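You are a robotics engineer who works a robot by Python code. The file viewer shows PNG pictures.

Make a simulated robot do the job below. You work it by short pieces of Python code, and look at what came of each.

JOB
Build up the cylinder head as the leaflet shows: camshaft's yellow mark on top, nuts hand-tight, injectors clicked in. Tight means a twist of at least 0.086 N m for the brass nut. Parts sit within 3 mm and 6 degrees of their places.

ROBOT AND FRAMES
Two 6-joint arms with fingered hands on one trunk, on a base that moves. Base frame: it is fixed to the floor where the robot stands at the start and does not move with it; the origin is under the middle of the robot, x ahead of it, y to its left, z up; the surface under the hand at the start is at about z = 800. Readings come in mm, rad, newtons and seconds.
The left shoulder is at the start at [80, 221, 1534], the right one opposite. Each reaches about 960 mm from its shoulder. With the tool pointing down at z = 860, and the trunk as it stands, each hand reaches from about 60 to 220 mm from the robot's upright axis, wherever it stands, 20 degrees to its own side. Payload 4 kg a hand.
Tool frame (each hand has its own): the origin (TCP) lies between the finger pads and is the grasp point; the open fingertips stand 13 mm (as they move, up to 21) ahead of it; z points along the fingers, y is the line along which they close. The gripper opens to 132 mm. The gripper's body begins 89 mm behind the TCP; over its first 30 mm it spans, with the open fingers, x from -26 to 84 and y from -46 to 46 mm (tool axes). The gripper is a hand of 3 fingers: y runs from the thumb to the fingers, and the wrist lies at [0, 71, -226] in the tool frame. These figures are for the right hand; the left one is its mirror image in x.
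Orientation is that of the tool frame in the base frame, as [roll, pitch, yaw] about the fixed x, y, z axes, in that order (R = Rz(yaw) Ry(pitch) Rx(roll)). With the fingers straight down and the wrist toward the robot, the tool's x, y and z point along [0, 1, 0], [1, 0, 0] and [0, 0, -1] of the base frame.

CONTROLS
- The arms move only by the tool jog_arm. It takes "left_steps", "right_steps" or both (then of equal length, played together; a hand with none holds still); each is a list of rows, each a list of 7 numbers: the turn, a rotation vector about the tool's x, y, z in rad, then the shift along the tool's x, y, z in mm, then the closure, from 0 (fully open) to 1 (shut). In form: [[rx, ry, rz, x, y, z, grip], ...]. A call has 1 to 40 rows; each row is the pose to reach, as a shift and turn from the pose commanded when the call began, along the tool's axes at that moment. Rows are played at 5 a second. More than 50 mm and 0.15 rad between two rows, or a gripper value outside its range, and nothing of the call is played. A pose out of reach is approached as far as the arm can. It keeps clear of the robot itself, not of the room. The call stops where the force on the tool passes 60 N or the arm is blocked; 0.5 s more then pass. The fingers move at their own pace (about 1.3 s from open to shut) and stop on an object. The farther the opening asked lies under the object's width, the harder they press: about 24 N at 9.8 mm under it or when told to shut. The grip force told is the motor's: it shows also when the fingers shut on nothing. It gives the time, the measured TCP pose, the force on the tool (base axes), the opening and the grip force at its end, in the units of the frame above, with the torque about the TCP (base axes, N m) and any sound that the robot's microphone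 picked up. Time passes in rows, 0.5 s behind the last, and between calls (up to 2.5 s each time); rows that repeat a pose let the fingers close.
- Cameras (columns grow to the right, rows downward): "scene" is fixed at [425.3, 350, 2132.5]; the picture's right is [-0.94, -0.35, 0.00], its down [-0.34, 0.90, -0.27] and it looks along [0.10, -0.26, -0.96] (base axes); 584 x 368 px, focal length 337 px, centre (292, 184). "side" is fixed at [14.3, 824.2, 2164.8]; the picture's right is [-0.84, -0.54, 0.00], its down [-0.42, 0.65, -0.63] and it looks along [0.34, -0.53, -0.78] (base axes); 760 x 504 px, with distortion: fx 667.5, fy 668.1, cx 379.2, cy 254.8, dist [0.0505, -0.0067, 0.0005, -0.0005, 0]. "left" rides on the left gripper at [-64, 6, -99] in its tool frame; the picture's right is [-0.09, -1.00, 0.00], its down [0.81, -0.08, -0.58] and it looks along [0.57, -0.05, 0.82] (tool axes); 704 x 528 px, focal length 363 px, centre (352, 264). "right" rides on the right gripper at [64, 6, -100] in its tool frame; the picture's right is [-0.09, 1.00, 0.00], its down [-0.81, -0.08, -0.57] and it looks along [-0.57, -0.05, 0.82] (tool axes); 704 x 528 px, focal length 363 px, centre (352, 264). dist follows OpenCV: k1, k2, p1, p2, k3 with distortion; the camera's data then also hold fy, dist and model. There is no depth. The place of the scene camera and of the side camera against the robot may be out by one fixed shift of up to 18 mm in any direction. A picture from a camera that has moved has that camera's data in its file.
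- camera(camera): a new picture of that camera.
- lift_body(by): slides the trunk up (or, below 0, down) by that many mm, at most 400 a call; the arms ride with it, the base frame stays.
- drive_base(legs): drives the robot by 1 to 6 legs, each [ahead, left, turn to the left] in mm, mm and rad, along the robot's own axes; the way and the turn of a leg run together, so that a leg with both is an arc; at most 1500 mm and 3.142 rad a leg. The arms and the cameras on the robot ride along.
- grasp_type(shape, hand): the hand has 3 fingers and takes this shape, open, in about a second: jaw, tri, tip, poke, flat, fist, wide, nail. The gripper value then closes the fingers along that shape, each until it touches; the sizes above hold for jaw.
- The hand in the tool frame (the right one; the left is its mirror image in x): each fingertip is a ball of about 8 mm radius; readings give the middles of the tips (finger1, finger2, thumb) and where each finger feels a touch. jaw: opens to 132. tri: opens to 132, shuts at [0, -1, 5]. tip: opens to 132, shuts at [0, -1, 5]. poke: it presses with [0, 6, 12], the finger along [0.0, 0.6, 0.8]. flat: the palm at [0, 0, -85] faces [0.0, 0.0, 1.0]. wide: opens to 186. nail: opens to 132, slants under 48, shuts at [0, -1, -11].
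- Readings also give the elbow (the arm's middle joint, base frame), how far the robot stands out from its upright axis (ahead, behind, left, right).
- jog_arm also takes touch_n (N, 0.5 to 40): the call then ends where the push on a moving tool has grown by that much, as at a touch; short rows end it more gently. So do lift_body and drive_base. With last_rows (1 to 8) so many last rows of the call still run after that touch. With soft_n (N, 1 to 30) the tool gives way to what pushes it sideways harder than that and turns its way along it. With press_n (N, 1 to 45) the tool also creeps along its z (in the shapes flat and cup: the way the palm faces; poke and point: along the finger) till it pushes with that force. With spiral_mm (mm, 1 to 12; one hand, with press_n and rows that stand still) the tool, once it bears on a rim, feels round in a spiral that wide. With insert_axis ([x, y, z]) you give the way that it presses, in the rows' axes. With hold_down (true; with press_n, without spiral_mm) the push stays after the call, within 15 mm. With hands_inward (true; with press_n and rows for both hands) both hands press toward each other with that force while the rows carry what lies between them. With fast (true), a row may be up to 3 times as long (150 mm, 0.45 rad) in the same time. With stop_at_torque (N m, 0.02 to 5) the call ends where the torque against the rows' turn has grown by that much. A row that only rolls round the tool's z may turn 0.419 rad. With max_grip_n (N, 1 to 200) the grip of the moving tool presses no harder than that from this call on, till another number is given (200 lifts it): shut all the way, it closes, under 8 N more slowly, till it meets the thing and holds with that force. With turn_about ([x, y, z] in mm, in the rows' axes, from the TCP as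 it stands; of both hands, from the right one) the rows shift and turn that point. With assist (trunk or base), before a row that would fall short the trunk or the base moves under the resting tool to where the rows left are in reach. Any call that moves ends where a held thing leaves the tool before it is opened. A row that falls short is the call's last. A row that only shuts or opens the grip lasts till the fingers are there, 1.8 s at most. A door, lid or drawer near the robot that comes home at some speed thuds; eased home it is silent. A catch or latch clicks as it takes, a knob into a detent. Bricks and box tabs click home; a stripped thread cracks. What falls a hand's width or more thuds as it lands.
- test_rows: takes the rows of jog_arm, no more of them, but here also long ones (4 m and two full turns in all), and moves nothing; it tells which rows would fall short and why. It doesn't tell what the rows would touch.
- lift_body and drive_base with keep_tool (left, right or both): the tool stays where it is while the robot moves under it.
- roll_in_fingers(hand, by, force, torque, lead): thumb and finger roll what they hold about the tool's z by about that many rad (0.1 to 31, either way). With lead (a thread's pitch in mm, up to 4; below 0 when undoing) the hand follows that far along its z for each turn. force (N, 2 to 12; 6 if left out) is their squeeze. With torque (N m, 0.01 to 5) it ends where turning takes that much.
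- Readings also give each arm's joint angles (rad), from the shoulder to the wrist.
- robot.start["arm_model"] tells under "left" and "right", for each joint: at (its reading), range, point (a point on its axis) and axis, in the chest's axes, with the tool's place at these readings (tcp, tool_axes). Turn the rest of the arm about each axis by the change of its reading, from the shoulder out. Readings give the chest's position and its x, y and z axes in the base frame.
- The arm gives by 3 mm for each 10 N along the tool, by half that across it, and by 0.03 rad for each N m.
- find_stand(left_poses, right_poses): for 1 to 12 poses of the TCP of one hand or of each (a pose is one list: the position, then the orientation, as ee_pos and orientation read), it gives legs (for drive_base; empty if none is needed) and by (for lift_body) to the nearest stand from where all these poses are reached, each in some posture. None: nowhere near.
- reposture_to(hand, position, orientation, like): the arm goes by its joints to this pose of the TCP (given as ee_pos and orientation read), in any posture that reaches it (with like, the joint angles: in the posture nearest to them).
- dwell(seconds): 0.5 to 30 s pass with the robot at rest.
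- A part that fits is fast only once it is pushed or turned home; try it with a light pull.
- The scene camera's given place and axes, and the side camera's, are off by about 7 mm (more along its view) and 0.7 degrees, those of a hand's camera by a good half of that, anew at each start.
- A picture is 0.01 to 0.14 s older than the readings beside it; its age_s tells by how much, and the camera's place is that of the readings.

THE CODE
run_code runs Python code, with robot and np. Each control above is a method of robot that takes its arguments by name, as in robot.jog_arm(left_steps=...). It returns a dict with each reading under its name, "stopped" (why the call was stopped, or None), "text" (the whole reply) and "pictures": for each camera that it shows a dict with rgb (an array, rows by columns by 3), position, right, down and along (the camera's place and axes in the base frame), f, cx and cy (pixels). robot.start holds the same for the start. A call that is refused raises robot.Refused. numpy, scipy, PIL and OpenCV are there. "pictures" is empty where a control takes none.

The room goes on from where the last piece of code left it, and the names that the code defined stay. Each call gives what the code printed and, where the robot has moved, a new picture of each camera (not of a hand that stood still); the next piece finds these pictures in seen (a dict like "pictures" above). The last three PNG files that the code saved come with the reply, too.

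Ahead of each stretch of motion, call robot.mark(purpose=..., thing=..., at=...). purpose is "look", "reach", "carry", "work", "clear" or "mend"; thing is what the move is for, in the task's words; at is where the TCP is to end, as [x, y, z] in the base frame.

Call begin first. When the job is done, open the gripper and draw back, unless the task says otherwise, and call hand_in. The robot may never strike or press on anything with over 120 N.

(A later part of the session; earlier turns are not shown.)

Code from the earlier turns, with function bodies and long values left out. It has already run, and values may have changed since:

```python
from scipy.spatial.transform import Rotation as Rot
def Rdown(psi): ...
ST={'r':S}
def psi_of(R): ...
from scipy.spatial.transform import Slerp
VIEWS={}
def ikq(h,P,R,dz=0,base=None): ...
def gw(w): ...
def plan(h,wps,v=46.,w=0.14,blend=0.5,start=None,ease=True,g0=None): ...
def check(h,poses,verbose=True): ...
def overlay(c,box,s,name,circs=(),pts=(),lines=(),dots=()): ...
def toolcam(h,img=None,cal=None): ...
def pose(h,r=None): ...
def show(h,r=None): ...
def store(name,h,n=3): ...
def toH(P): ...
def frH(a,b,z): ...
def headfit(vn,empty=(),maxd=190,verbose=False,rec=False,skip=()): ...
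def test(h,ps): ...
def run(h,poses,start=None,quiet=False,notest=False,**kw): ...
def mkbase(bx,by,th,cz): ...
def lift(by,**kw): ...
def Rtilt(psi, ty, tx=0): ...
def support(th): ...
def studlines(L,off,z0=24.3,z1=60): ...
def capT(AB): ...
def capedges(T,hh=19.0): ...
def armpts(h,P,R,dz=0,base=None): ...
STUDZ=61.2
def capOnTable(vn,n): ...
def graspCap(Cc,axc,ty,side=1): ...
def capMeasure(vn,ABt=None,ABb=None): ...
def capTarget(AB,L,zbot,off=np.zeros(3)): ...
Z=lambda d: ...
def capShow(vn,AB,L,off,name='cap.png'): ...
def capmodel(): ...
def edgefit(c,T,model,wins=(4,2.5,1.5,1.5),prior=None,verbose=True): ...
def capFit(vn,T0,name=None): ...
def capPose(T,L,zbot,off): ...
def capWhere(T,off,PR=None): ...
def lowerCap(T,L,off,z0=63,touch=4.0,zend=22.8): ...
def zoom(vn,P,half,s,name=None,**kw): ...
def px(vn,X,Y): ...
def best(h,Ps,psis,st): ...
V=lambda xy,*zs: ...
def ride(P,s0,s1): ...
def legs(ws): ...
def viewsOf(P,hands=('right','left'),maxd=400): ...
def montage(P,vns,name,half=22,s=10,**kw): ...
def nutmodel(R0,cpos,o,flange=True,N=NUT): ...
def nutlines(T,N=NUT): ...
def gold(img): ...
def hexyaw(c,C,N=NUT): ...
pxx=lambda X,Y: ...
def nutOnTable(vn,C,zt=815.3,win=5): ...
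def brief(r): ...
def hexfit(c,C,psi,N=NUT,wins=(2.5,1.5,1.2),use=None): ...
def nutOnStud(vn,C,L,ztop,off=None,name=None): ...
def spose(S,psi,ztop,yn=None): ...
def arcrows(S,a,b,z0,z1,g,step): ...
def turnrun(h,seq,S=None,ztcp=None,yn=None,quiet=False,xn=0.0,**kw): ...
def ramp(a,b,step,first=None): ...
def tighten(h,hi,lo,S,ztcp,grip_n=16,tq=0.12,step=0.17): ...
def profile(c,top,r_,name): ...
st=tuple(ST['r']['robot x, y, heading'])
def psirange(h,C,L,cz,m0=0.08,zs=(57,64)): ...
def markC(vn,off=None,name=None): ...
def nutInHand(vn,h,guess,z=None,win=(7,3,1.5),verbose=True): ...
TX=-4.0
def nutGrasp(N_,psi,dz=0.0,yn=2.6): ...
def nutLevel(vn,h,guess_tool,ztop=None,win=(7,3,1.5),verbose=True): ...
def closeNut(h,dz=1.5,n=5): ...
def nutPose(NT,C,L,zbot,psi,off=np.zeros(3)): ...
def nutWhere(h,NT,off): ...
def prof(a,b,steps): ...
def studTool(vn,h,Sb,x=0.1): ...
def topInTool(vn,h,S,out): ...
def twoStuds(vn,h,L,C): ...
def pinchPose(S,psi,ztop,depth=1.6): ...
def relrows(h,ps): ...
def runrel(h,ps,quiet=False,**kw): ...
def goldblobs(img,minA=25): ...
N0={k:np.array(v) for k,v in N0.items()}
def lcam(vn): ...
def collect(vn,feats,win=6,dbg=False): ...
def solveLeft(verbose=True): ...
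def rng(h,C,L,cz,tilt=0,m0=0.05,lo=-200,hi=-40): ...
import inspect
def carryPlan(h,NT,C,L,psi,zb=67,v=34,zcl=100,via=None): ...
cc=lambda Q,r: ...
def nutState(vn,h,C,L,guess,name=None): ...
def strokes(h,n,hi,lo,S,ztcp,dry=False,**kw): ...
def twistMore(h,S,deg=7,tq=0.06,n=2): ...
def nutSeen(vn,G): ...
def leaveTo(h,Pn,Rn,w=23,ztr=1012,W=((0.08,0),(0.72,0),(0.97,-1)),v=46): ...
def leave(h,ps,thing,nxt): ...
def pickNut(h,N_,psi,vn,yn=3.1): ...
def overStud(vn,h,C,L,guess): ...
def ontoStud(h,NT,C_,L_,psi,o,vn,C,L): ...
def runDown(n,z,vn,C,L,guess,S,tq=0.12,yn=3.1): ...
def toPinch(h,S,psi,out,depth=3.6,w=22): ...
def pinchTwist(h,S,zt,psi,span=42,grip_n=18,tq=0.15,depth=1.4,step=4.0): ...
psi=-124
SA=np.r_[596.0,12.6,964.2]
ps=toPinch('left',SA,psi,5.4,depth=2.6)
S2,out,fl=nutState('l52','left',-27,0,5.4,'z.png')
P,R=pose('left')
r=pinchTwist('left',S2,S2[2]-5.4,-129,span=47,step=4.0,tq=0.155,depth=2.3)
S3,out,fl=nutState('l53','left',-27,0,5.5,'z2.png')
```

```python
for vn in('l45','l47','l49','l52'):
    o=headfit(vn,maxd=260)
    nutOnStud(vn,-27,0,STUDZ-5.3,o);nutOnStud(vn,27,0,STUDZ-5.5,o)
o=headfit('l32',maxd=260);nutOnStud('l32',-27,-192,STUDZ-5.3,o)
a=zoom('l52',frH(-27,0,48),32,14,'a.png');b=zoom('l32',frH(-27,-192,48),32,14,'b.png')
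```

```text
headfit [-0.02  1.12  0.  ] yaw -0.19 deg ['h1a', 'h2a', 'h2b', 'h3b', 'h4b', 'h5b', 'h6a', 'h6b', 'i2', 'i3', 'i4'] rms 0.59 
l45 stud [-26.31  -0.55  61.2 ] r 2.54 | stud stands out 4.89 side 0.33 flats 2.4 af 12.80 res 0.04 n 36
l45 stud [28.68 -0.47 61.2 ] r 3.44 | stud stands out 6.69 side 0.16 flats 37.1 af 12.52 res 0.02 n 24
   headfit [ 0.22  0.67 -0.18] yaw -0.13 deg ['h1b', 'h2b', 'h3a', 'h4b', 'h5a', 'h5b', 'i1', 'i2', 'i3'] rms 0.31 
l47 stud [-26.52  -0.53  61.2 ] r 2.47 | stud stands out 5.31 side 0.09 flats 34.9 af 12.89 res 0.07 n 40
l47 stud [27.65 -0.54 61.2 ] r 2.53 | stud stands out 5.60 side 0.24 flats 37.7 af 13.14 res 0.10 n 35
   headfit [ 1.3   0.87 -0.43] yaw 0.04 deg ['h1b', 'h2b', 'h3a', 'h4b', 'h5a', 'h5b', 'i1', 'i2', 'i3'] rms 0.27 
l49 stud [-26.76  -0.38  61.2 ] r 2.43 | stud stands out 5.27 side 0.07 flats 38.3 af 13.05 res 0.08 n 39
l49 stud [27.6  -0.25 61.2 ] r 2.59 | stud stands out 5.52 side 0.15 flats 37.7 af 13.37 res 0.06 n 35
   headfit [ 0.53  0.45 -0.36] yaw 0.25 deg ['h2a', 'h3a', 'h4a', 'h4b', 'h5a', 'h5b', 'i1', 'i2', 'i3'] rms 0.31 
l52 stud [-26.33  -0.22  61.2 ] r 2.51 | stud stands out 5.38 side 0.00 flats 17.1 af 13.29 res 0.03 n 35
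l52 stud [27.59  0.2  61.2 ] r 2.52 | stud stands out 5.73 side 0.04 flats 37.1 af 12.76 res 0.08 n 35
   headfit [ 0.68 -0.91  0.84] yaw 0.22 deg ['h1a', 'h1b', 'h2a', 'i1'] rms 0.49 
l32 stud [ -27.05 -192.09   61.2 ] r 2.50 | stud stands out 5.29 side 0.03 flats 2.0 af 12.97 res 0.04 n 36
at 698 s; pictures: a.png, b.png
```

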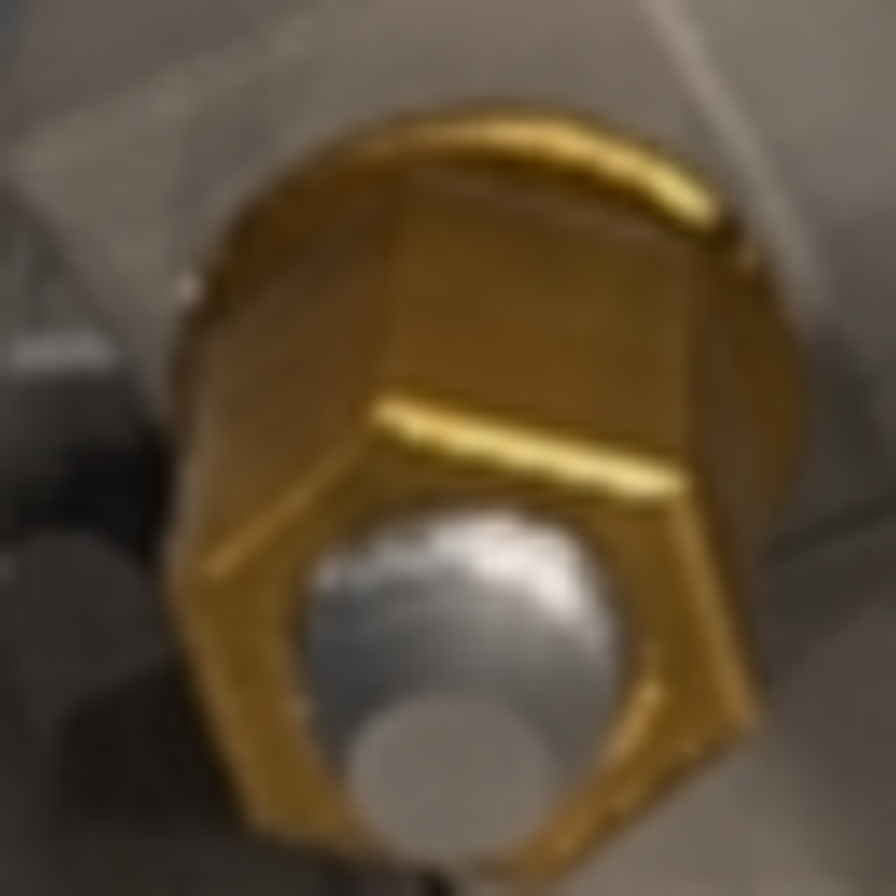

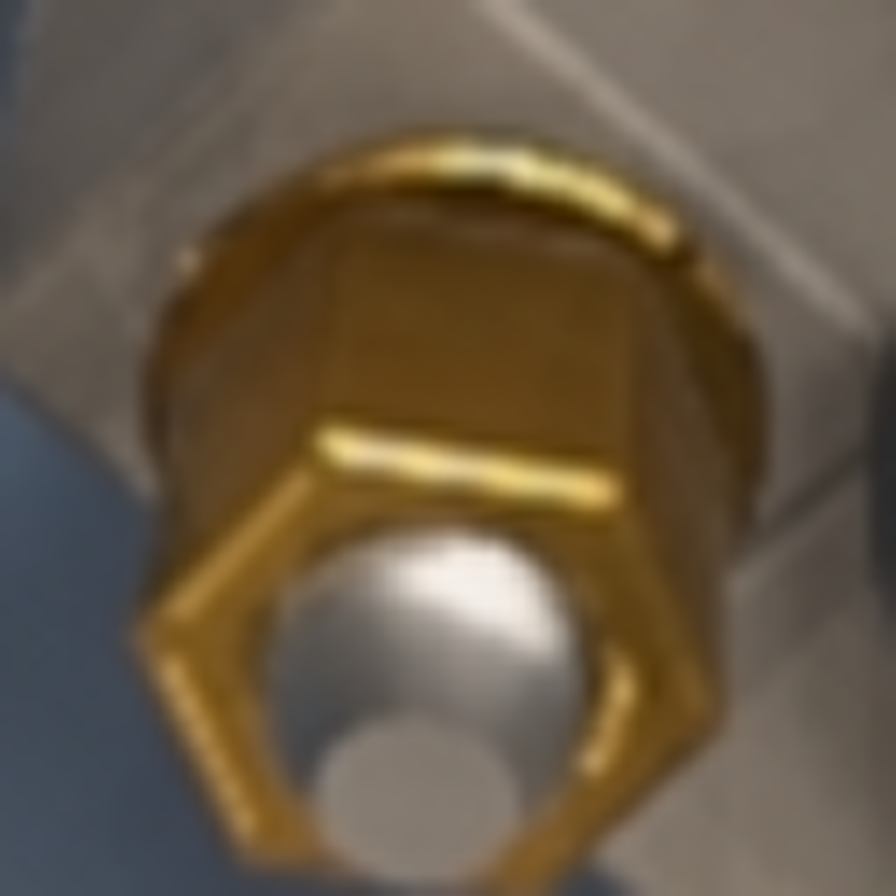

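```python
psi=-115;SA=np.r_[596.0,12.5,964.1]
ps=toPinch('left',SA,psi,5.5,depth=2.6)
r=runrel('left',ps);brief(r)
S2,out,fl=nutState('l54','left',-27,0,5.5,'z.png');P,R=pose('left');print(S2,R.T@(S2-[0,0,out]-P))
psi=(fl-27+115+30)%60-30-115;print(psi)
r=pinchTwist('left',S2,S2[2]-5.5,psi,span=176+psi,step=4.0,tq=0.155,depth=2.3);brief(r)
S3,out,fl=nutState('l55','left',-27,0,5.5,'z2.png')
```

```text
left t 701.5 stop: None P [590.29  14.78 961.29] psi -115.08 z [-0.0294, -0.0637] inn [-0.58  0.08  0.37] F [-0.2, -0.2, 0.1] T [-0.01, 0.01, 0.01] w 21.8 gf 0.1
   tips [[-12.0, 18.5, 5.0], [12.0, 18.6, 6.1], [-0.1, -20.5, 3.6]] chest z 1510.8 {}
['clock: 701.5', "left joints allow a turn about the tool's z of: [1.047, -1.047]"]
   headfit [ 0.33  0.96 -0.31] yaw 0.25 deg ['h1b', 'h2a', 'h3a', 'h4b', 'h5a', 'h5b', 'i1', 'i2', 'i3'] rms 0.28 
l54 stud [-26.76  -0.35  61.2 ] r 2.42 | stud stands out 5.22 side 0.12 flats 34.3 af 13.31 res 0.07 n 33
[595.79  13.12 964.02] [ 5.68 -1.    2.43]
-112.6550087635199
left t 702.8 stop: None P [590.02  15.26 960.86] psi -112.68 z [-0.0275, -0.0645] inn [-0.46  0.41  0.16] F [0.4, 2.9, -0.5] T [0.01, 0.0, -0.03] w 4.5 gf 17.8
   tips [[-12.5, 2.8, 2.6], [12.3, 11.3, 6.2], [0.7, -11.8, 4.1]] chest z 1510.8 {'left_touch': [None, [9.1, 5.8, 4.2], [3.2, -4.6, 3.7]]}
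left t 707.3 stop: stopped in row 13 (left hand): the torque grew by the amount asked; the commanded pose is now the measured one P [594.47  19.33 960.02] psi -160.38 z [-0.0667, -0.0209] inn [ 0.04 -1.35 -1.07] F [1.7, 0.2, 0.3] T [-0.01, 0.01, 0.13] w 2.7 gf 18.0
   tips [[-11.5, -2.2, 1.0], [12.3, 11.3, 6.2], [0.1, -10.4, 3.3]] chest z 1510.8 {'left_touch': [None, [8.1, 7.0, 4.3], [2.5, -5.2, 4.1]], 'stopped in row 13 (left hand)': 'the torque grew by the amount asked; the commanded pose is now the measured one'}
['clock: 707.3', "left joints allow a turn about the tool's z of: [0.175, -2.443]", 'stopped in row 13 (left hand): the torque grew by the amount asked; the commanded pose is now the measured one']
   headfit [ 0.85  0.46 -0.6 ] yaw -0.03 deg ['h1a', 'h1b', 'h2a', 'h2b', 'h3a', 'h4a', 'h4b', 'h5a', 'i2', 'i3'] rms 0.31 
l55 stud [-27.    -0.36  61.2 ] r 2.48 | stud stands out 4.70 side 0.03 flats 15.0 af 13.31 res 0.04 n 18
at 707 s; pictures: scene, left, side, z.png, z2.png
```

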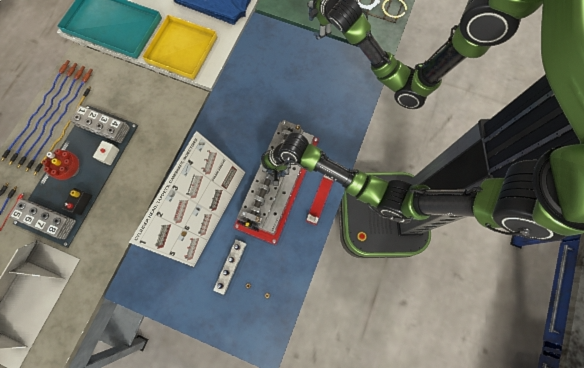

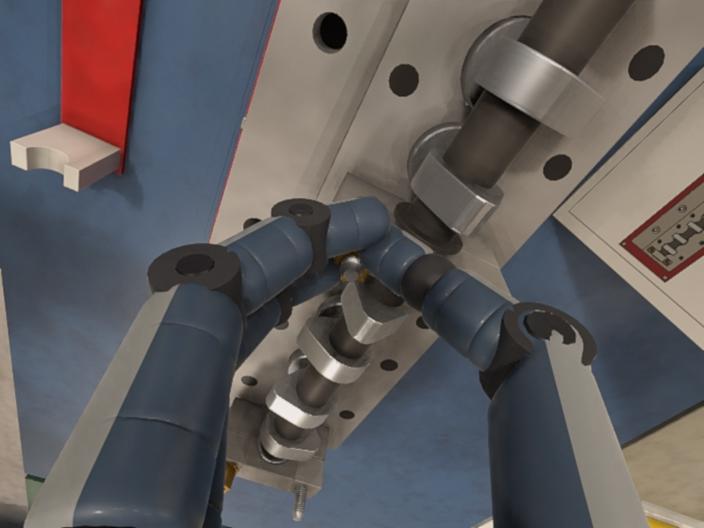

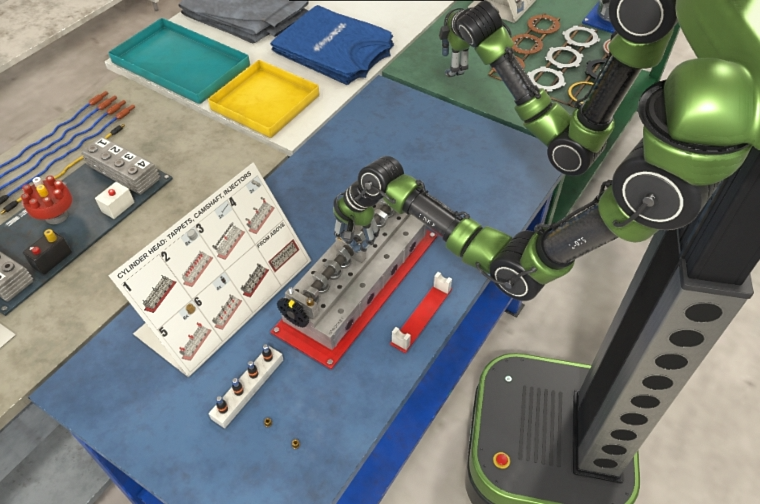

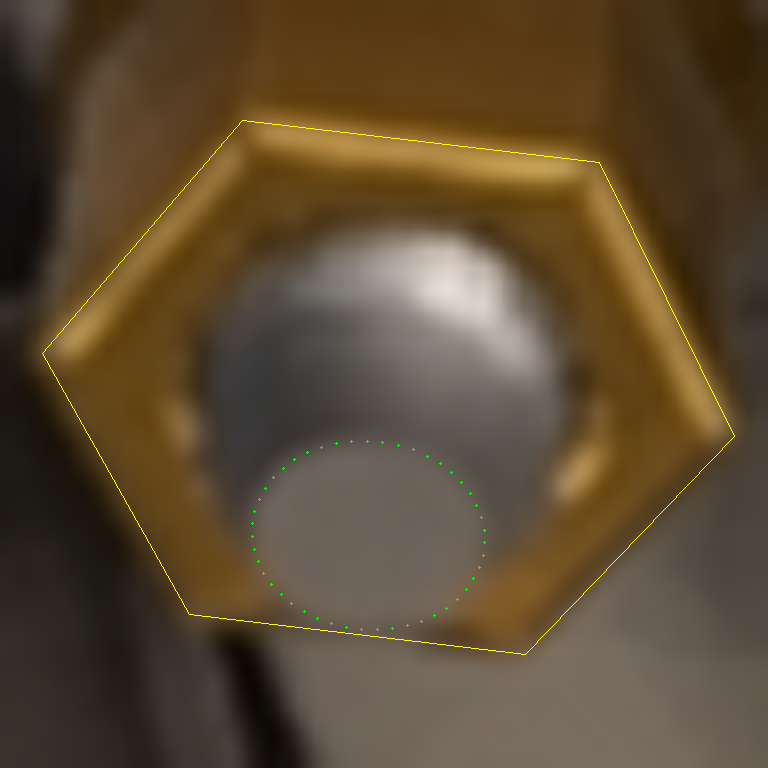

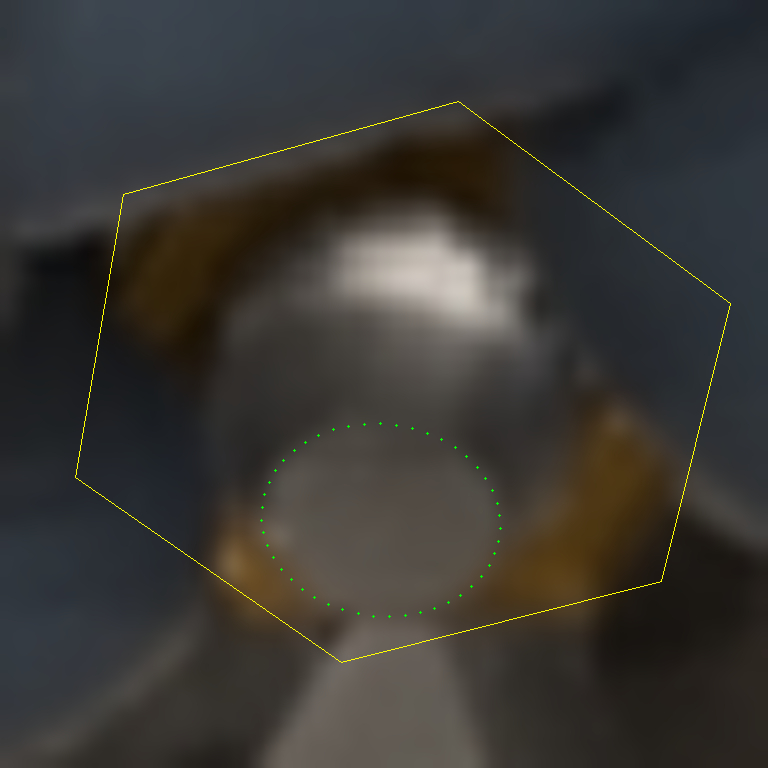

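```python
r=twistMore('left',S3,4,0.07,n=1);brief(r)
store('l56','left');zoom('l56',frH(-27,0,56),30,12,'z.png')
```

```text
left t 708.1 stop: None P [595.06  19.41 960.14] psi -164.31 z [-0.0672, -0.0154] inn [ 0.47 -0.06  0.48] F [0.8, -0.4, -0.3] T [-0.01, 0.03, 0.18] w 2.7 gf 17.7
   tips [[-11.5, -2.2, 1.0], [12.3, 11.3, 6.2], [0.1, -10.4, 3.3]] chest z 1510.8 {'left_touch': [None, [7.8, 7.9, 5.1], [3.0, -6.4, 4.0]]}
['clock: 708.1', "left joints allow a turn about the tool's z of: [0.175, -2.443]"]
at 708 s; pictures: scene, left, side, z.png
```

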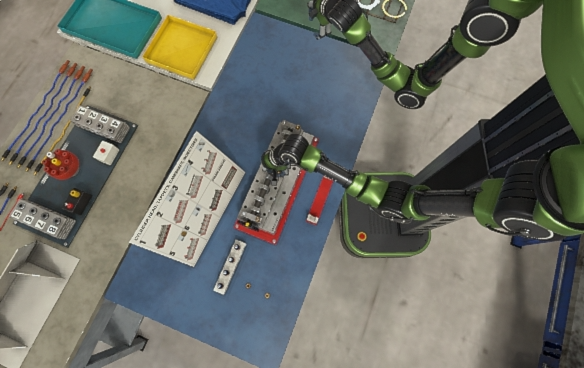

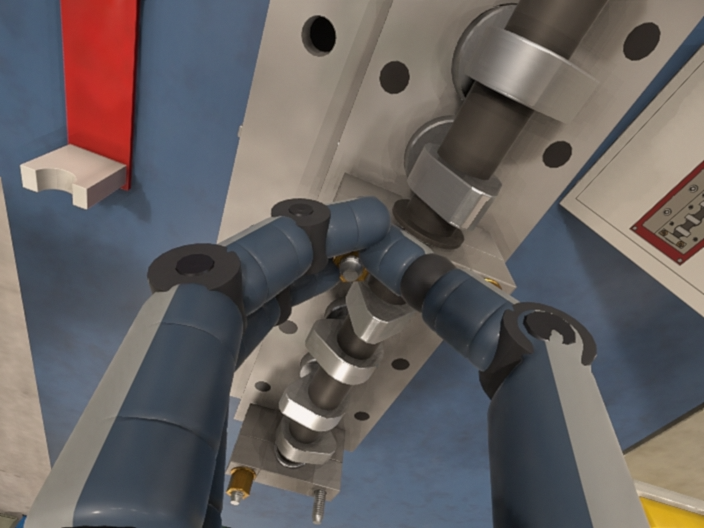

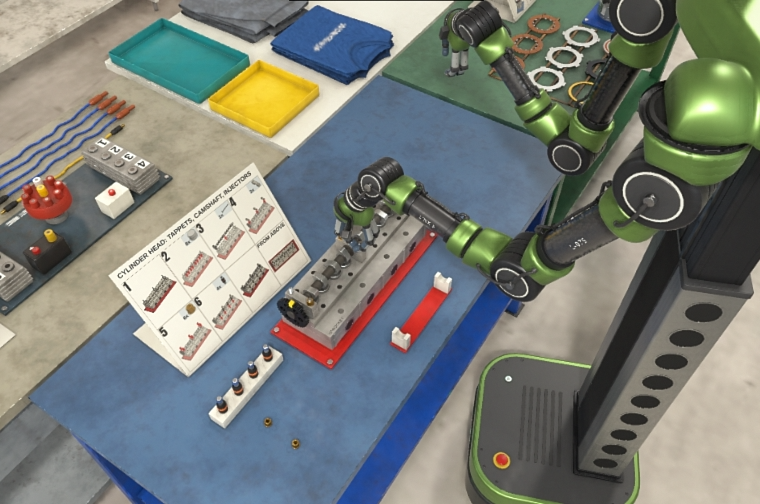

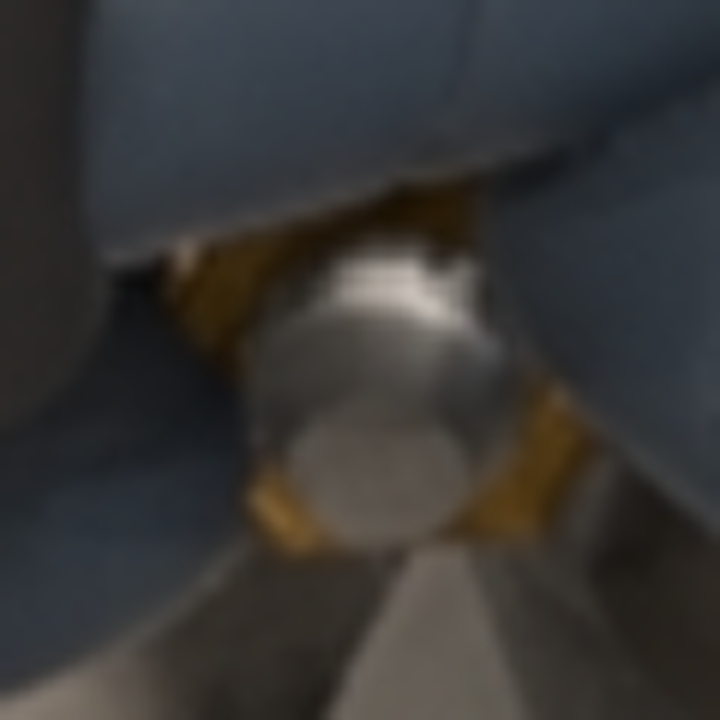

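```python
def rng2(h,P,cz,m0=0.05,lo=-220,hi=-30,zs=(0,),yn=3.0,q3=0.33):
    b=mkbase(*st,cz);segs=[];cur=None;prev=None
    for a in range(hi,lo-1,-2):
        good=True
        for z in zs:
            R=Rdown(a);s=ikq(h,np.array(P)+[0,0,z]-R@[0,yn,0],R,0,b)
            if s is None or s[1]<m0 or s[0][3]<q3: good=False;break
        if good and cur is not None and np.abs(s[0]-prev).max()<0.6: cur[1]=a
        elif good: cur=[a,a];segs.append(cur)
        else: cur=None
        if good: prev=s[0]
    return ' '.join('%d..%d(%d)'%(a,b_,a-b_) for a,b_ in segs if a-b_>0) or '-'
for cz in(1480,1450,1420,1390,1360,1330,1300):
    print(cz,'p1+',rng2('left',frH(27,-192,56),cz,zs=(0,7)),'| p3+',rng2('left',frH(27,192,56),cz,zs=(0,7)),'| C',rng2('left',N0['nutC'],cz),'| D',rng2('left',N0['nutD'],cz),'| inj4',rng2('left',[651,465,862],cz),'| inj1',rng2('left',[647,316,862],cz))
print(ST['r']['right_elbow'],ST['r']['left_elbow'])
for k in('nutC','nutD'): print(k,nutSeen('l35',N0[k]))
```

```text
1480 p1+ -114..-192(78) -210..-220(10) | p3+ -60..-158(98) -176..-220(44) | C -68..-132(64) -146..-212(66) | D - | inj4 - | inj1 -130..-150(20) -164..-184(20)
1450 p1+ -102..-192(90) -212..-220(8) | p3+ -48..-156(108) -176..-220(44) | C -48..-132(84) -146..-220(74) | D -108..-138(30) -150..-180(30) | inj4 - | inj1 -108..-150(42) -164..-206(42)
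1420 p1+ -92..-192(100) -212..-220(8) | p3+ -36..-156(120) -178..-220(42) | C -30..-132(102) -148..-220(72) | D -88..-136(48) -152..-202(50) | inj4 - | inj1 -92..-148(56) -166..-220(54)
1390 p1+ -82..-190(108) -212..-220(8) | p3+ -58..-156(98) -178..-220(42) | C -30..-130(100) -148..-220(72) | D -72..-136(64) -152..-218(66) | inj4 - | inj1 -80..-148(68) -166..-220(54)
1360 p1+ -90..-190(100) -212..-220(8) | p3+ -66..-156(90) -178..-220(42) | C -30..-130(100) -148..-220(72) | D -58..-136(78) -154..-220(66) | inj4 - | inj1 -68..-148(80) -166..-220(54)
1330 p1+ -100..-190(90) -214..-220(6) | p3+ -72..-154(82) -178..-220(42) | C -30..-130(100) -150..-220(70) | D -46..-136(90) -154..-220(66) | inj4 -120..-138(18) -154..-174(20) | inj1 -58..-148(90) -166..-220(54)
1300 p1+ -106..-190(84) -214..-220(6) | p3+ -78..-154(76) -180..-220(40) | C -30..-128(98) -150..-220(70) | D -34..-134(100) -154..-220(66) | inj4 -106..-138(32) -156..-188(32) | inj1 -50..-146(96) -168..-220(52)
[251.2, -355.8, 1141.5] [196.0, 40.2, 1171.4]
nutC (array([478.8 , 439.75, 814.6 ]), np.float64(4.0), 0.15, np.float64(38.0))
nutD (array([557.16, 433.16, 814.6 ]), np.float64(4.12), 0.29, np.float64(38.0))
at 708 s; pictures: none, as the robot has not moved
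```

```python
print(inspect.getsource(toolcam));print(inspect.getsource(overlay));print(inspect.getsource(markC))
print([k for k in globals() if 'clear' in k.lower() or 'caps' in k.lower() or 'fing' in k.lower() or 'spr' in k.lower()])
c=toolcam('left',VIEWS['l54']['rgb'])
L_=[np.array([[0,y,z] for z in(-60,15)],float) for y in range(-70,1,10)]+[np.array([[0,y,z] for y in(-70,0)],float) for z in range(-60,11,10)]
overlay(c,(360,190,680,510),3,'a.png',lines=L_)
```

```text
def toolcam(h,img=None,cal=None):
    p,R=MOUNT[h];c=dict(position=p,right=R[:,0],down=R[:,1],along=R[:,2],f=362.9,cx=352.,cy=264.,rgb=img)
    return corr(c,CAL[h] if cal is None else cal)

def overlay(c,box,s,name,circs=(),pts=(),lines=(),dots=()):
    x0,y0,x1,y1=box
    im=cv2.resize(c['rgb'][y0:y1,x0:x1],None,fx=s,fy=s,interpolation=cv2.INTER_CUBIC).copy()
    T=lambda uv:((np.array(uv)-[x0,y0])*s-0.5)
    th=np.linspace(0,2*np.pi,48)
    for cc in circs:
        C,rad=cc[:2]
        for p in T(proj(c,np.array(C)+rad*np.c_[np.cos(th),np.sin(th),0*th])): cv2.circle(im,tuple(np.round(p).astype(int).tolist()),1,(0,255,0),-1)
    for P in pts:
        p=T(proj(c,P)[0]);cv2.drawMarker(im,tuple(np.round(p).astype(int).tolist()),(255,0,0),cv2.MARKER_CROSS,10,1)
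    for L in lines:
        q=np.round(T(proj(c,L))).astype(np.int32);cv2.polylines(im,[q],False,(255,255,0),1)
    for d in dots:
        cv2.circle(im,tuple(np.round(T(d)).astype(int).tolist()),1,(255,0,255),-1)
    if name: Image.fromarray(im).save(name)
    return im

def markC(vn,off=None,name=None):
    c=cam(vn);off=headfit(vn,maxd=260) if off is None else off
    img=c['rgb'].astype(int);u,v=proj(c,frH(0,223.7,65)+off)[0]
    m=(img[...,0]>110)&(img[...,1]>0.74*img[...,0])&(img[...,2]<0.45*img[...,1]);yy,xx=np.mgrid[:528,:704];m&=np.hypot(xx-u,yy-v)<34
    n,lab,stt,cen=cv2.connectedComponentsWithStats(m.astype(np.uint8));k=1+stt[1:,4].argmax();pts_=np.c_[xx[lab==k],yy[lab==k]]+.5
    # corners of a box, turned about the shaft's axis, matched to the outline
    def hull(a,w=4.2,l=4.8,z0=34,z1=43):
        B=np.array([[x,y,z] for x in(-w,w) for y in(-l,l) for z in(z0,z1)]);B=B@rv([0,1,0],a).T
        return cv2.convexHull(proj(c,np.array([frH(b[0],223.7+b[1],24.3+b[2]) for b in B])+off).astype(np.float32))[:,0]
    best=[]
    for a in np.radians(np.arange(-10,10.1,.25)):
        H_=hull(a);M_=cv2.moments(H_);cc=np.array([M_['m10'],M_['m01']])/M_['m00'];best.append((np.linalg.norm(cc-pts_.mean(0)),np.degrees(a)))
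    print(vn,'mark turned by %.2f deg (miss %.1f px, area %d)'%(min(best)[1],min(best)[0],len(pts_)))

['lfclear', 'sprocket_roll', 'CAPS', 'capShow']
at 708 s; pictures: a.png
```

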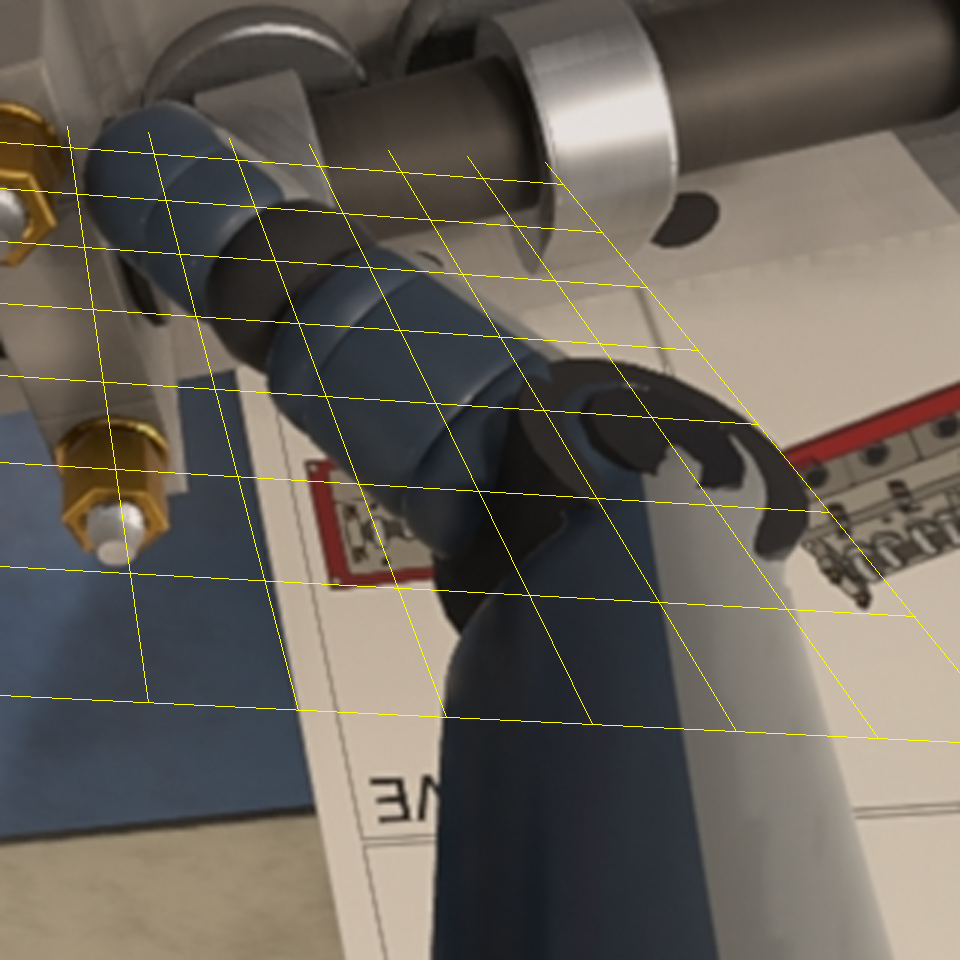

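```python
def handpts(w):
    """spheres of thumb and fingers (tool frame) at opening w"""
    out=[];yt=-(w/2+9);yf=w/2+8
    for (x,y0,s) in((0,yt,-1),(12,yf,1),(-12,yf,1)):
        A=[(y0,4.5,8.3),(y0+s*12,-14,9.8),(y0+s*26,-39,11.5)]
        for (a,b) in zip(A[:-1],A[1:]):
            for u in np.linspace(0,1,8): q=np.array(a)*(1-u)+np.array(b)*u;out.append((x,q[0],q[1],q[2]))
    return np.array(out)
def sprclear(P,R,w):
    H=handpts(w);W=np.array([toH(P+R@h_[:3]) for h_ in H])
    dr=np.maximum(np.hypot(W[:,0],W[:,2]-24.3)-41,0);dl=np.maximum(np.maximum(219.5-W[:,1],W[:,1]-228),0)
    return (np.hypot(dr,dl)-H[:,3]).min()
for zt in(62.0,57.5):
  for w,yn in((21,3.1),(15,2.0),(4,3.1)):
    print('z',zt,'w',w,[(a,round(sprclear(frH(27,192,zt)-Rdown(a)@[0,yn,0],Rdown(a),w),1)) for a in range(-40,-221,-15)])
for cz in(1510,1450,1400,1340):
    print(cz,'right p3+',rng2('right',frH(27,192,56),cz,zs=(0,7),lo=-330,hi=-100))
```

```text
z 62.0 w 21 [(-40, np.float64(0.3)), (-55, np.float64(-3.8)), (-70, np.float64(-5.2)), (-85, np.float64(-4.4)), (-100, np.float64(-1.7)), (-115, np.float64(2.3)), (-130, np.float64(7.2)), (-145, np.float64(12.4)), (-160, np.float64(13.6)), (-175, np.float64(8.8)), (-190, np.float64(3.5)), (-205, np.float64(-0.5)), (-220, np.float64(-2.3))]
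z 62.0 w 15 [(-40, np.float64(2.6)), (-55, np.float64(-0.9)), (-70, np.float64(-2.1)), (-85, np.float64(-1.3)), (-100, np.float64(1.0)), (-115, np.float64(4.3)), (-130, np.float64(8.1)), (-145, np.float64(12.5)), (-160, np.float64(12.9)), (-175, np.float64(8.6)), (-190, np.float64(3.9)), (-205, np.float64(0.4)), (-220, np.float64(-0.9))]
z 62.0 w 4 [(-40, np.float64(5.3)), (-55, np.float64(2.4)), (-70, np.float64(1.4)), (-85, np.float64(2.0)), (-100, np.float64(4.0)), (-115, np.float64(6.8)), (-130, np.float64(9.9)), (-145, np.float64(13.2)), (-160, np.float64(10.5)), (-175, np.float64(8.0)), (-190, np.float64(5.3)), (-205, np.float64(3.8)), (-220, np.float64(3.8))]
z 57.5 w 21 [(-40, np.float64(-1.8)), (-55, np.float64(-6.4)), (-70, np.float64(-7.6)), (-85, np.float64(-7.0)), (-100, np.float64(-4.0)), (-115, np.float64(0.2)), (-130, np.float64(5.2)), (-145, np.float64(10.6)), (-160, np.float64(13.6)), (-175, np.float64(8.8)), (-190, np.float64(2.7)), (-205, np.float64(-2.2)), (-220, np.float64(-4.6))]
z 57.5 w 15 [(-40, np.float64(0.6)), (-55, np.float64(-3.3)), (-70, np.float64(-4.8)), (-85, np.float64(-3.9)), (-100, np.float64(-1.3)), (-115, np.float64(2.4)), (-130, np.float64(6.6)), (-145, np.float64(11.0)), (-160, np.float64(12.9)), (-175, np.float64(8.6)), (-190, np.float64(3.0)), (-205, np.float64(-1.4)), (-220, np.float64(-3.2))]
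z 57.5 w 4 [(-40, np.float64(3.2)), (-55, np.float64(-0.1)), (-70, np.float64(-1.3)), (-85, np.float64(-0.6)), (-100, np.float64(1.6)), (-115, np.float64(4.8)), (-130, np.float64(8.3)), (-145, np.float64(12.1)), (-160, np.float64(10.5)), (-175, np.float64(7.9)), (-190, np.float64(4.2)), (-205, np.float64(1.8)), (-220, np.float64(1.3))]
1510 right p3+ -
1450 right p3+ -100..-120(20) -138..-170(32)
1400 right p3+ -100..-120(20) -138..-188(50)
1340 right p3+ -100..-118(18) -140..-202(62)
at 708 s; pictures: none, as the robot has not moved
```

```python
NC=np.array([479.4,439.6,814.6]);DZ=1510.8-1394
Pn,Rn=nutGrasp(NC,-82,22,3.1);Pn=Pn+[0,0,DZ]
P,R=pose('left');sl=Slerp([0,1],Rot.from_matrix([R,Rn]));g=gw(23)
ps=[(P,R,g),(P+[0,0,14],R,g)]
wps=[(np.r_[(P+(Pn-P)*u)[:2],z],sl(u).as_matrix(),g) for u,z in((0.1,1012),(0.72,1012))]+[(Pn,Rn,g)]
ps+=plan('left',wps,start=ps[-1][:2],g0=g)
for p in ps: print(np.round(p[0]),np.round(toH(p[0])),round(psi_of(p[1])),round(sprclear(p[0],p[1],23)))
check('left',ps);assert test('left',ps)
r=leave('left',ps,'brass nut','brass nut');print(r['stopped'])
store('l57','left')
if not r['stopped']:
    robot.mark(purpose='reach',thing='brass nut',at=[float(x) for x in Pn-[0,0,DZ]])
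    r=lift(-DZ);show('left');show('right')
    store('l58','left');q=nutSeen('l58',NC);print(q)
```

```text
[595.  19. 960.] [-27.   7.  57.] -164 189
[595.  19. 974.] [-27.   7.  71.] -164 192
[590.  39. 991.] [-33.  26.  88.] -161 174
[ 580.   74. 1009.] [-43.  61. 106.] -154 143
[ 569.  113. 1012.] [-55. 100. 109.] -146 107
[ 559.  153. 1012.] [-67. 139. 109.] -138 76
[ 548.  192. 1012.] [-78. 179. 109.] -131 58
[ 537.  232. 1012.] [-90. 218. 109.] -123 63
[ 526.  272. 1012.] [-102.  258.  109.] -115 79
[ 515.  311. 1010.] [-113.  297.  107.] -108 95
[504. 350. 999.] [-125.  336.   96.] -100 119
[494. 389. 980.] [-136.  374.   77.] -92 143
[483. 427. 961.] [-147.  412.   58.] -85 169
[479. 443. 954.] [-152.  428.   51.] -82 182
14 rows; min margin 0.26 j6 at row 1; elbow min 1166; max joint step 0.14
left t 709.4 stop: None P [594.94  19.23 960.24] psi -164.33 z [-0.0669, -0.0149] inn [-0.76 -1.17  0.65] F [-0.8, 0.0, 2.6] T [0.0, -0.06, -0.01] w 24.0 gf 0.0
   tips [[-11.6, 17.2, 4.7], [12.4, 20.2, 4.2], [-0.2, -20.9, 4.1]] chest z 1511.5 {'left_mean force': [-0.17, 0.05, 0.49], 'left_touch': [None, None, [5.0, -22.4, 13.7]], 'right_mean force': [0.09, -0.11, -0.06]}
left t 713.4 stop: None P [480.5  443.23 954.86] psi -81.93 z [0.0106, -0.0665] inn [2.19 0.8  1.65] F [0.6, 0.2, -0.2] T [-0.02, -0.01, -0.03] w 23.4 gf 0.0
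   tips [[-12.4, 19.0, 4.9], [12.4, 20.2, 4.2], [-0.2, -20.9, 4.1]] chest z 1511.4 {}
None
lift None [42.6, -175.8, 1394.7] [-648.0, 192.0] 715.3
left t 715.3 stop: None P [480.83 443.02 838.89] psi -81.97 z [0.0104, -0.0665] inn [1.26 0.28 0.93] F [-0.3, 0.1, -0.3] T [0.0, 0.0, 0.0] w 23.4 gf 0.0
   tips [[-12.4, 19.0, 4.9], [12.4, 20.2, 4.2], [-0.2, -20.9, 4.1]] chest z 1394.7 {}
right t 715.3 stop: None P [ 639.68 -473.03 1033.63] psi 139.87 z [0.2583, -0.2192] inn [ 0.34 -1.26  0.91] F [-0.6, 0.2, 0.5] T [0.02, 0.03, -0.03] w 39.3 gf 0.2
   tips [[11.7, 27.7, 5.4], [-12.3, 27.9, 4.8], [-0.1, -29.1, 3.5]] chest z 1394.7 {}
(array([478.95, 439.73, 814.6 ]), np.float64(4.07), 0.13, np.float64(36.0))
at 715 s; pictures: scene, right, left, side
```

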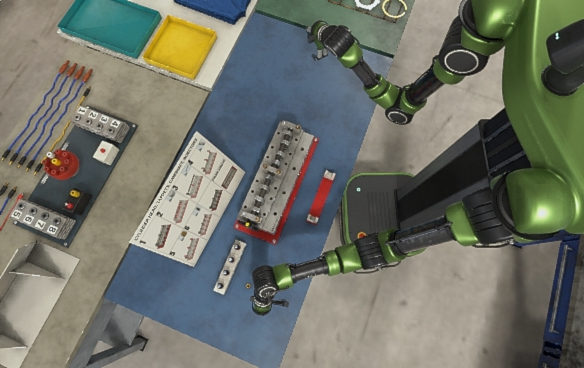

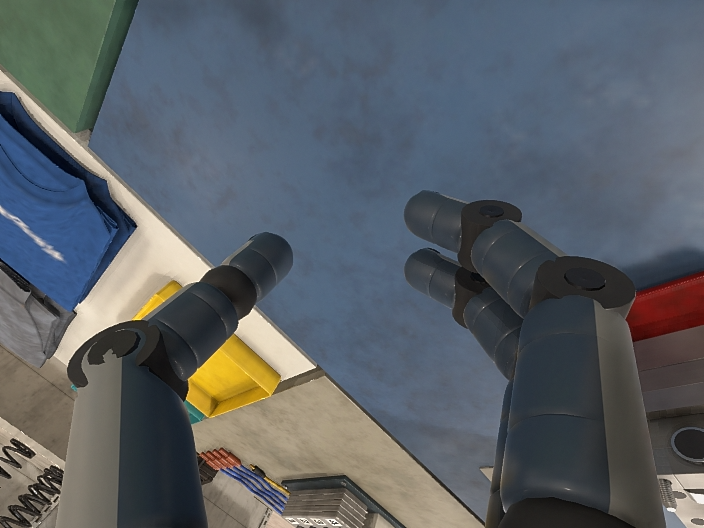

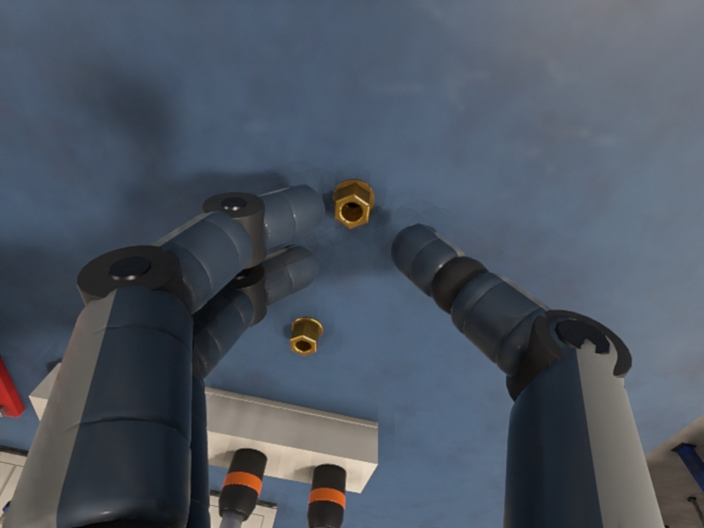

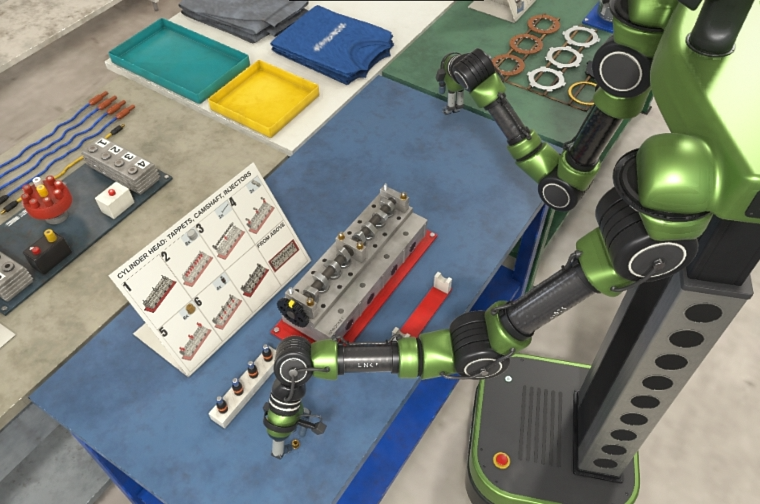

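```python
NC=q[0].copy()
def pickNut(h,N_,psi,vn,yn=3.1,first=(14,9,5)):
    robot.mark(purpose='reach',thing='brass nut',at=[float(x) for x in nutGrasp(N_,psi,0,yn)[0]])
    ps=[nutGrasp(N_,psi,dz,yn)+(gw(23),) for dz in (*first,2,0,-1.2,-2.5)]
    r=runrel(h,ps,touch_n=2);print(r['stopped'])
    store(vn,h);t=nutLevel(vn,h,(0,yn,0),N_[2])
    return r,t
r,t=pickNut('left',NC,-83,'l59',first=(19,14,9,5))
if r['stopped'] and abs(t[0])<1.3 and 1.5<t[1]<4.8 and t[2]<2.2:
    r=closeNut('left');store('l60','left');t=nutLevel('l60','left',(0,4.0,0.8));zoom('l60',NC,70,6,'z.png')
```

```text
left t 717.4 stop: stopped in row 8 (left hand): the force on the tool changed by as much as was asked; the commanded pose now lies on the row's line, as far along as the tool got P [478.8  442.91 816.43] psi -83.02 z [0.0094, -0.0707] inn [ 0.71  0.29 -0.12] F [-0.5, -0.3, -0.1] T [0.0, 0.01, 0.02] w 23.1 gf 0.0
   tips [[-12.4, 19.0, 4.9], [12.4, 20.2, 4.2], [-0.2, -20.9, 4.1]] chest z 1394.8 {'stopped in row 8 (left hand)': "the force on the tool changed by as much as was asked; the commanded pose now lies on the row's line, as far along as the tool got"}
stopped in row 8 (left hand): the force on the tool changed by as much as was asked; the commanded pose now lies on the row's line, as far along as the tool got
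l59 nut hole in tool [0.35 2.52 2.01] [4.11, 0.14, 70.0]
left t 719.1 stop: None P [478.83 442.94 814.77] psi -83.03 z [0.0099, -0.0713] inn [ 0.12  0.09 -0.62] F [-0.5, -0.3, 1.0] T [-0.03, 0.01, 0.01] w 8.7 gf 4.6
   tips [[-11.8, 10.2, 4.2], [12.5, 10.9, 3.9], [-0.3, -9.6, 3.5]] chest z 1394.8 {'left_touch': [[-5.1, 6.6, 3.5], [5.9, 7.6, 3.6], [-1.0, -4.7, 4.8]]}
l60 nut hole in tool [-0.01  3.94  0.8 ] [4.2, 0.19, 66.0]
at 719 s; pictures: scene, left, side, z.png
```

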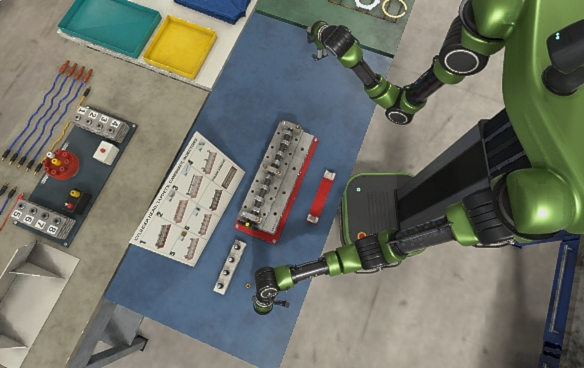

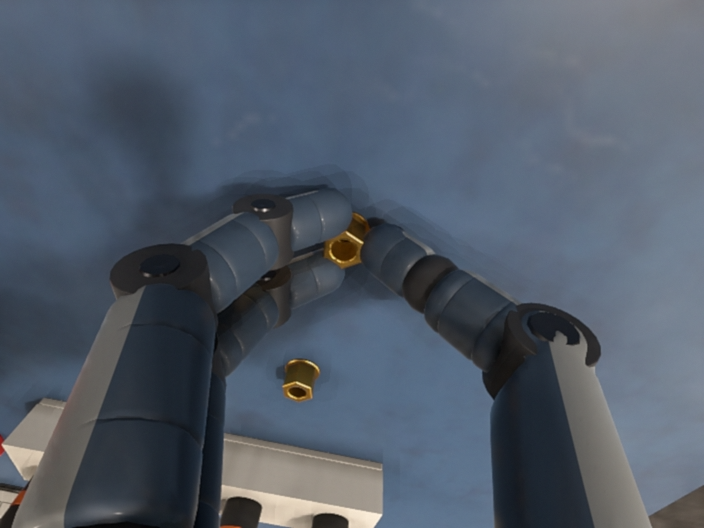

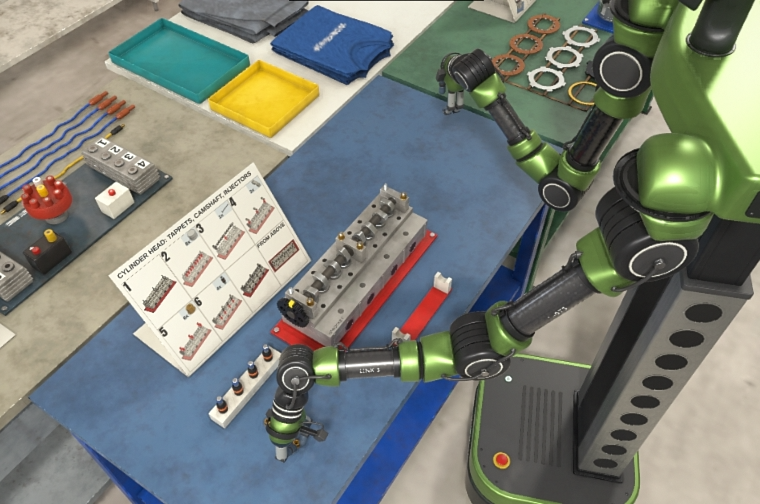

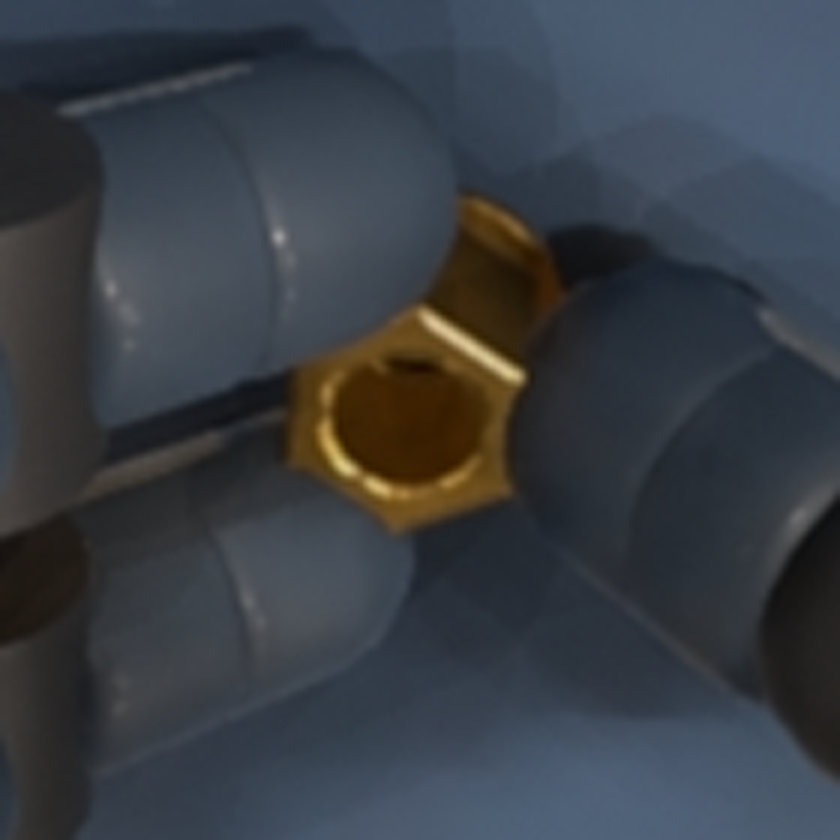

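```python
NT=np.array([-0.1,4.0,1.2])
def carryPlan(h,NT,C,L,psi,zb=67,v=34,via=None):
    P,R=pose(h);Pn,Rn=nutPose(NT,C,L,zb,psi);p0=psi_of(R)
    ps=[(P+[0,0,6],R,1.0),(P+[0,0,16],R,1.0)]
    wps=[(np.r_[(P+(Pn-P)*w[0])[:2],w[1]],Rtilt(w[2] if len(w)>2 else p0+(psi-p0)*w[0],0,TX),1.0) for w in via]+[(Pn,Rn,1.0)]
    return ps+plan(h,wps,v=v,start=ps[-1][:2],g0=1.0)
for psi in(-86,-90,-95):
  for ztr in(1005,997):
    pc=carryPlan('left',NT,27,-192,psi,zb=67,via=[(0.05,900),(0.3,ztr,-100),(0.8,ztr,-100),(0.96,ztr-4)])
    print(psi,ztr,end=' ');check('left',pc)
print([np.round(toH(p[0])).tolist() for p in pc])
```

```text
-86 1005 25 rows; min margin -1.00 j-1 at row 21; elbow min 1073; max joint step 0.49
-86 997 25 rows; min margin 0.00 j5 at row 22; elbow min 1072; max joint step 0.20
-90 1005 25 rows; min margin 0.01 j5 at row 21; elbow min 1073; max joint step 0.19
-90 997 25 rows; min margin 0.02 j5 at row 21; elbow min 1072; max joint step 0.19
-95 1005 25 rows; min margin 0.03 j5 at row 20; elbow min 1073; max joint step 0.17
-95 997 25 rows; min margin 0.04 j5 at row 21; elbow min 1072; max joint step 0.17
[[-152.0, 428.0, -82.0], [-152.0, 428.0, -72.0], [-150.0, 420.0, -55.0], [-146.0, 407.0, -25.0], [-141.0, 389.0, -0.0], [-133.0, 364.0, 18.0], [-126.0, 337.0, 35.0], [-118.0, 310.0, 52.0], [-110.0, 284.0, 68.0], [-102.0, 257.0, 84.0], [-94.0, 228.0, 93.0], [-85.0, 197.0, 94.0], [-76.0, 166.0, 94.0], [-67.0, 135.0, 94.0], [-58.0, 104.0, 94.0], [-48.0, 72.0, 94.0], [-39.0, 41.0, 94.0], [-30.0, 10.0, 94.0], [-21.0, -21.0, 94.0], [-12.0, -52.0, 94.0], [-3.0, -84.0, 93.0], [6.0, -115.0, 92.0], [15.0, -146.0, 90.0], [24.0, -176.0, 84.0], [27.0, -188.0, 81.0]]
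at 719 s; pictures: none, as the robot has not moved
```

```python
pc=carryPlan('left',NT,27,-192,-93,zb=67,via=[(0.05,900),(0.3,998,-100),(0.8,998,-102),(0.96,992,-96)])
check('left',pc)
robot.mark(purpose='carry',thing='brass nut',at=[float(x) for x in pc[-1][0]])
r=run('left',pc);print(r['stopped'])
NT,o=overStud('l61','left',27,-192,(0,4.0,1.0))
```

```text
25 rows; min margin 0.06 j5 at row 21; elbow min 1072; max joint step 0.19
left t 724.8 stop: None P [ 645.05 -176.94  983.44] psi -93.19 z [-0.001, -0.0724] inn [-0.84 -0.66 -0.43] F [-0.9, 0.3, -0.9] T [0.0, 0.01, 0.01] w 8.2 gf 5.6
   tips [[-11.8, 10.2, 4.2], [11.8, 10.0, 5.2], [-0.3, -9.6, 3.5]] chest z 1394.2 {'left_touch': [[-5.7, 6.2, 4.0], [5.2, 6.1, 4.4], [0.0, -2.9, 2.7]]}
None
   headfit [-0.38  0.27  0.33] yaw 0.02 deg ['h1a', 'h1b', 'h2a', 'h2b', 'h3a'] rms 0.66 
l61 nut hole in tool [0.25 3.69 0.98] [4.14, 0.21, 72.0]
NT [-0.2   3.71  0.29] nut at [  26.71 -192.39   67.26]
cap hole [  26.88 -192.05   43.3 ] (np.float64(4.66479250084489), 0.14753981103236077, 47)
other stud [ -26.77 -192.14   61.2 ] (np.float64(2.4601068209684858), 0.09434777446394269, 72)
at 725 s; pictures: scene, left, side, z.png
```

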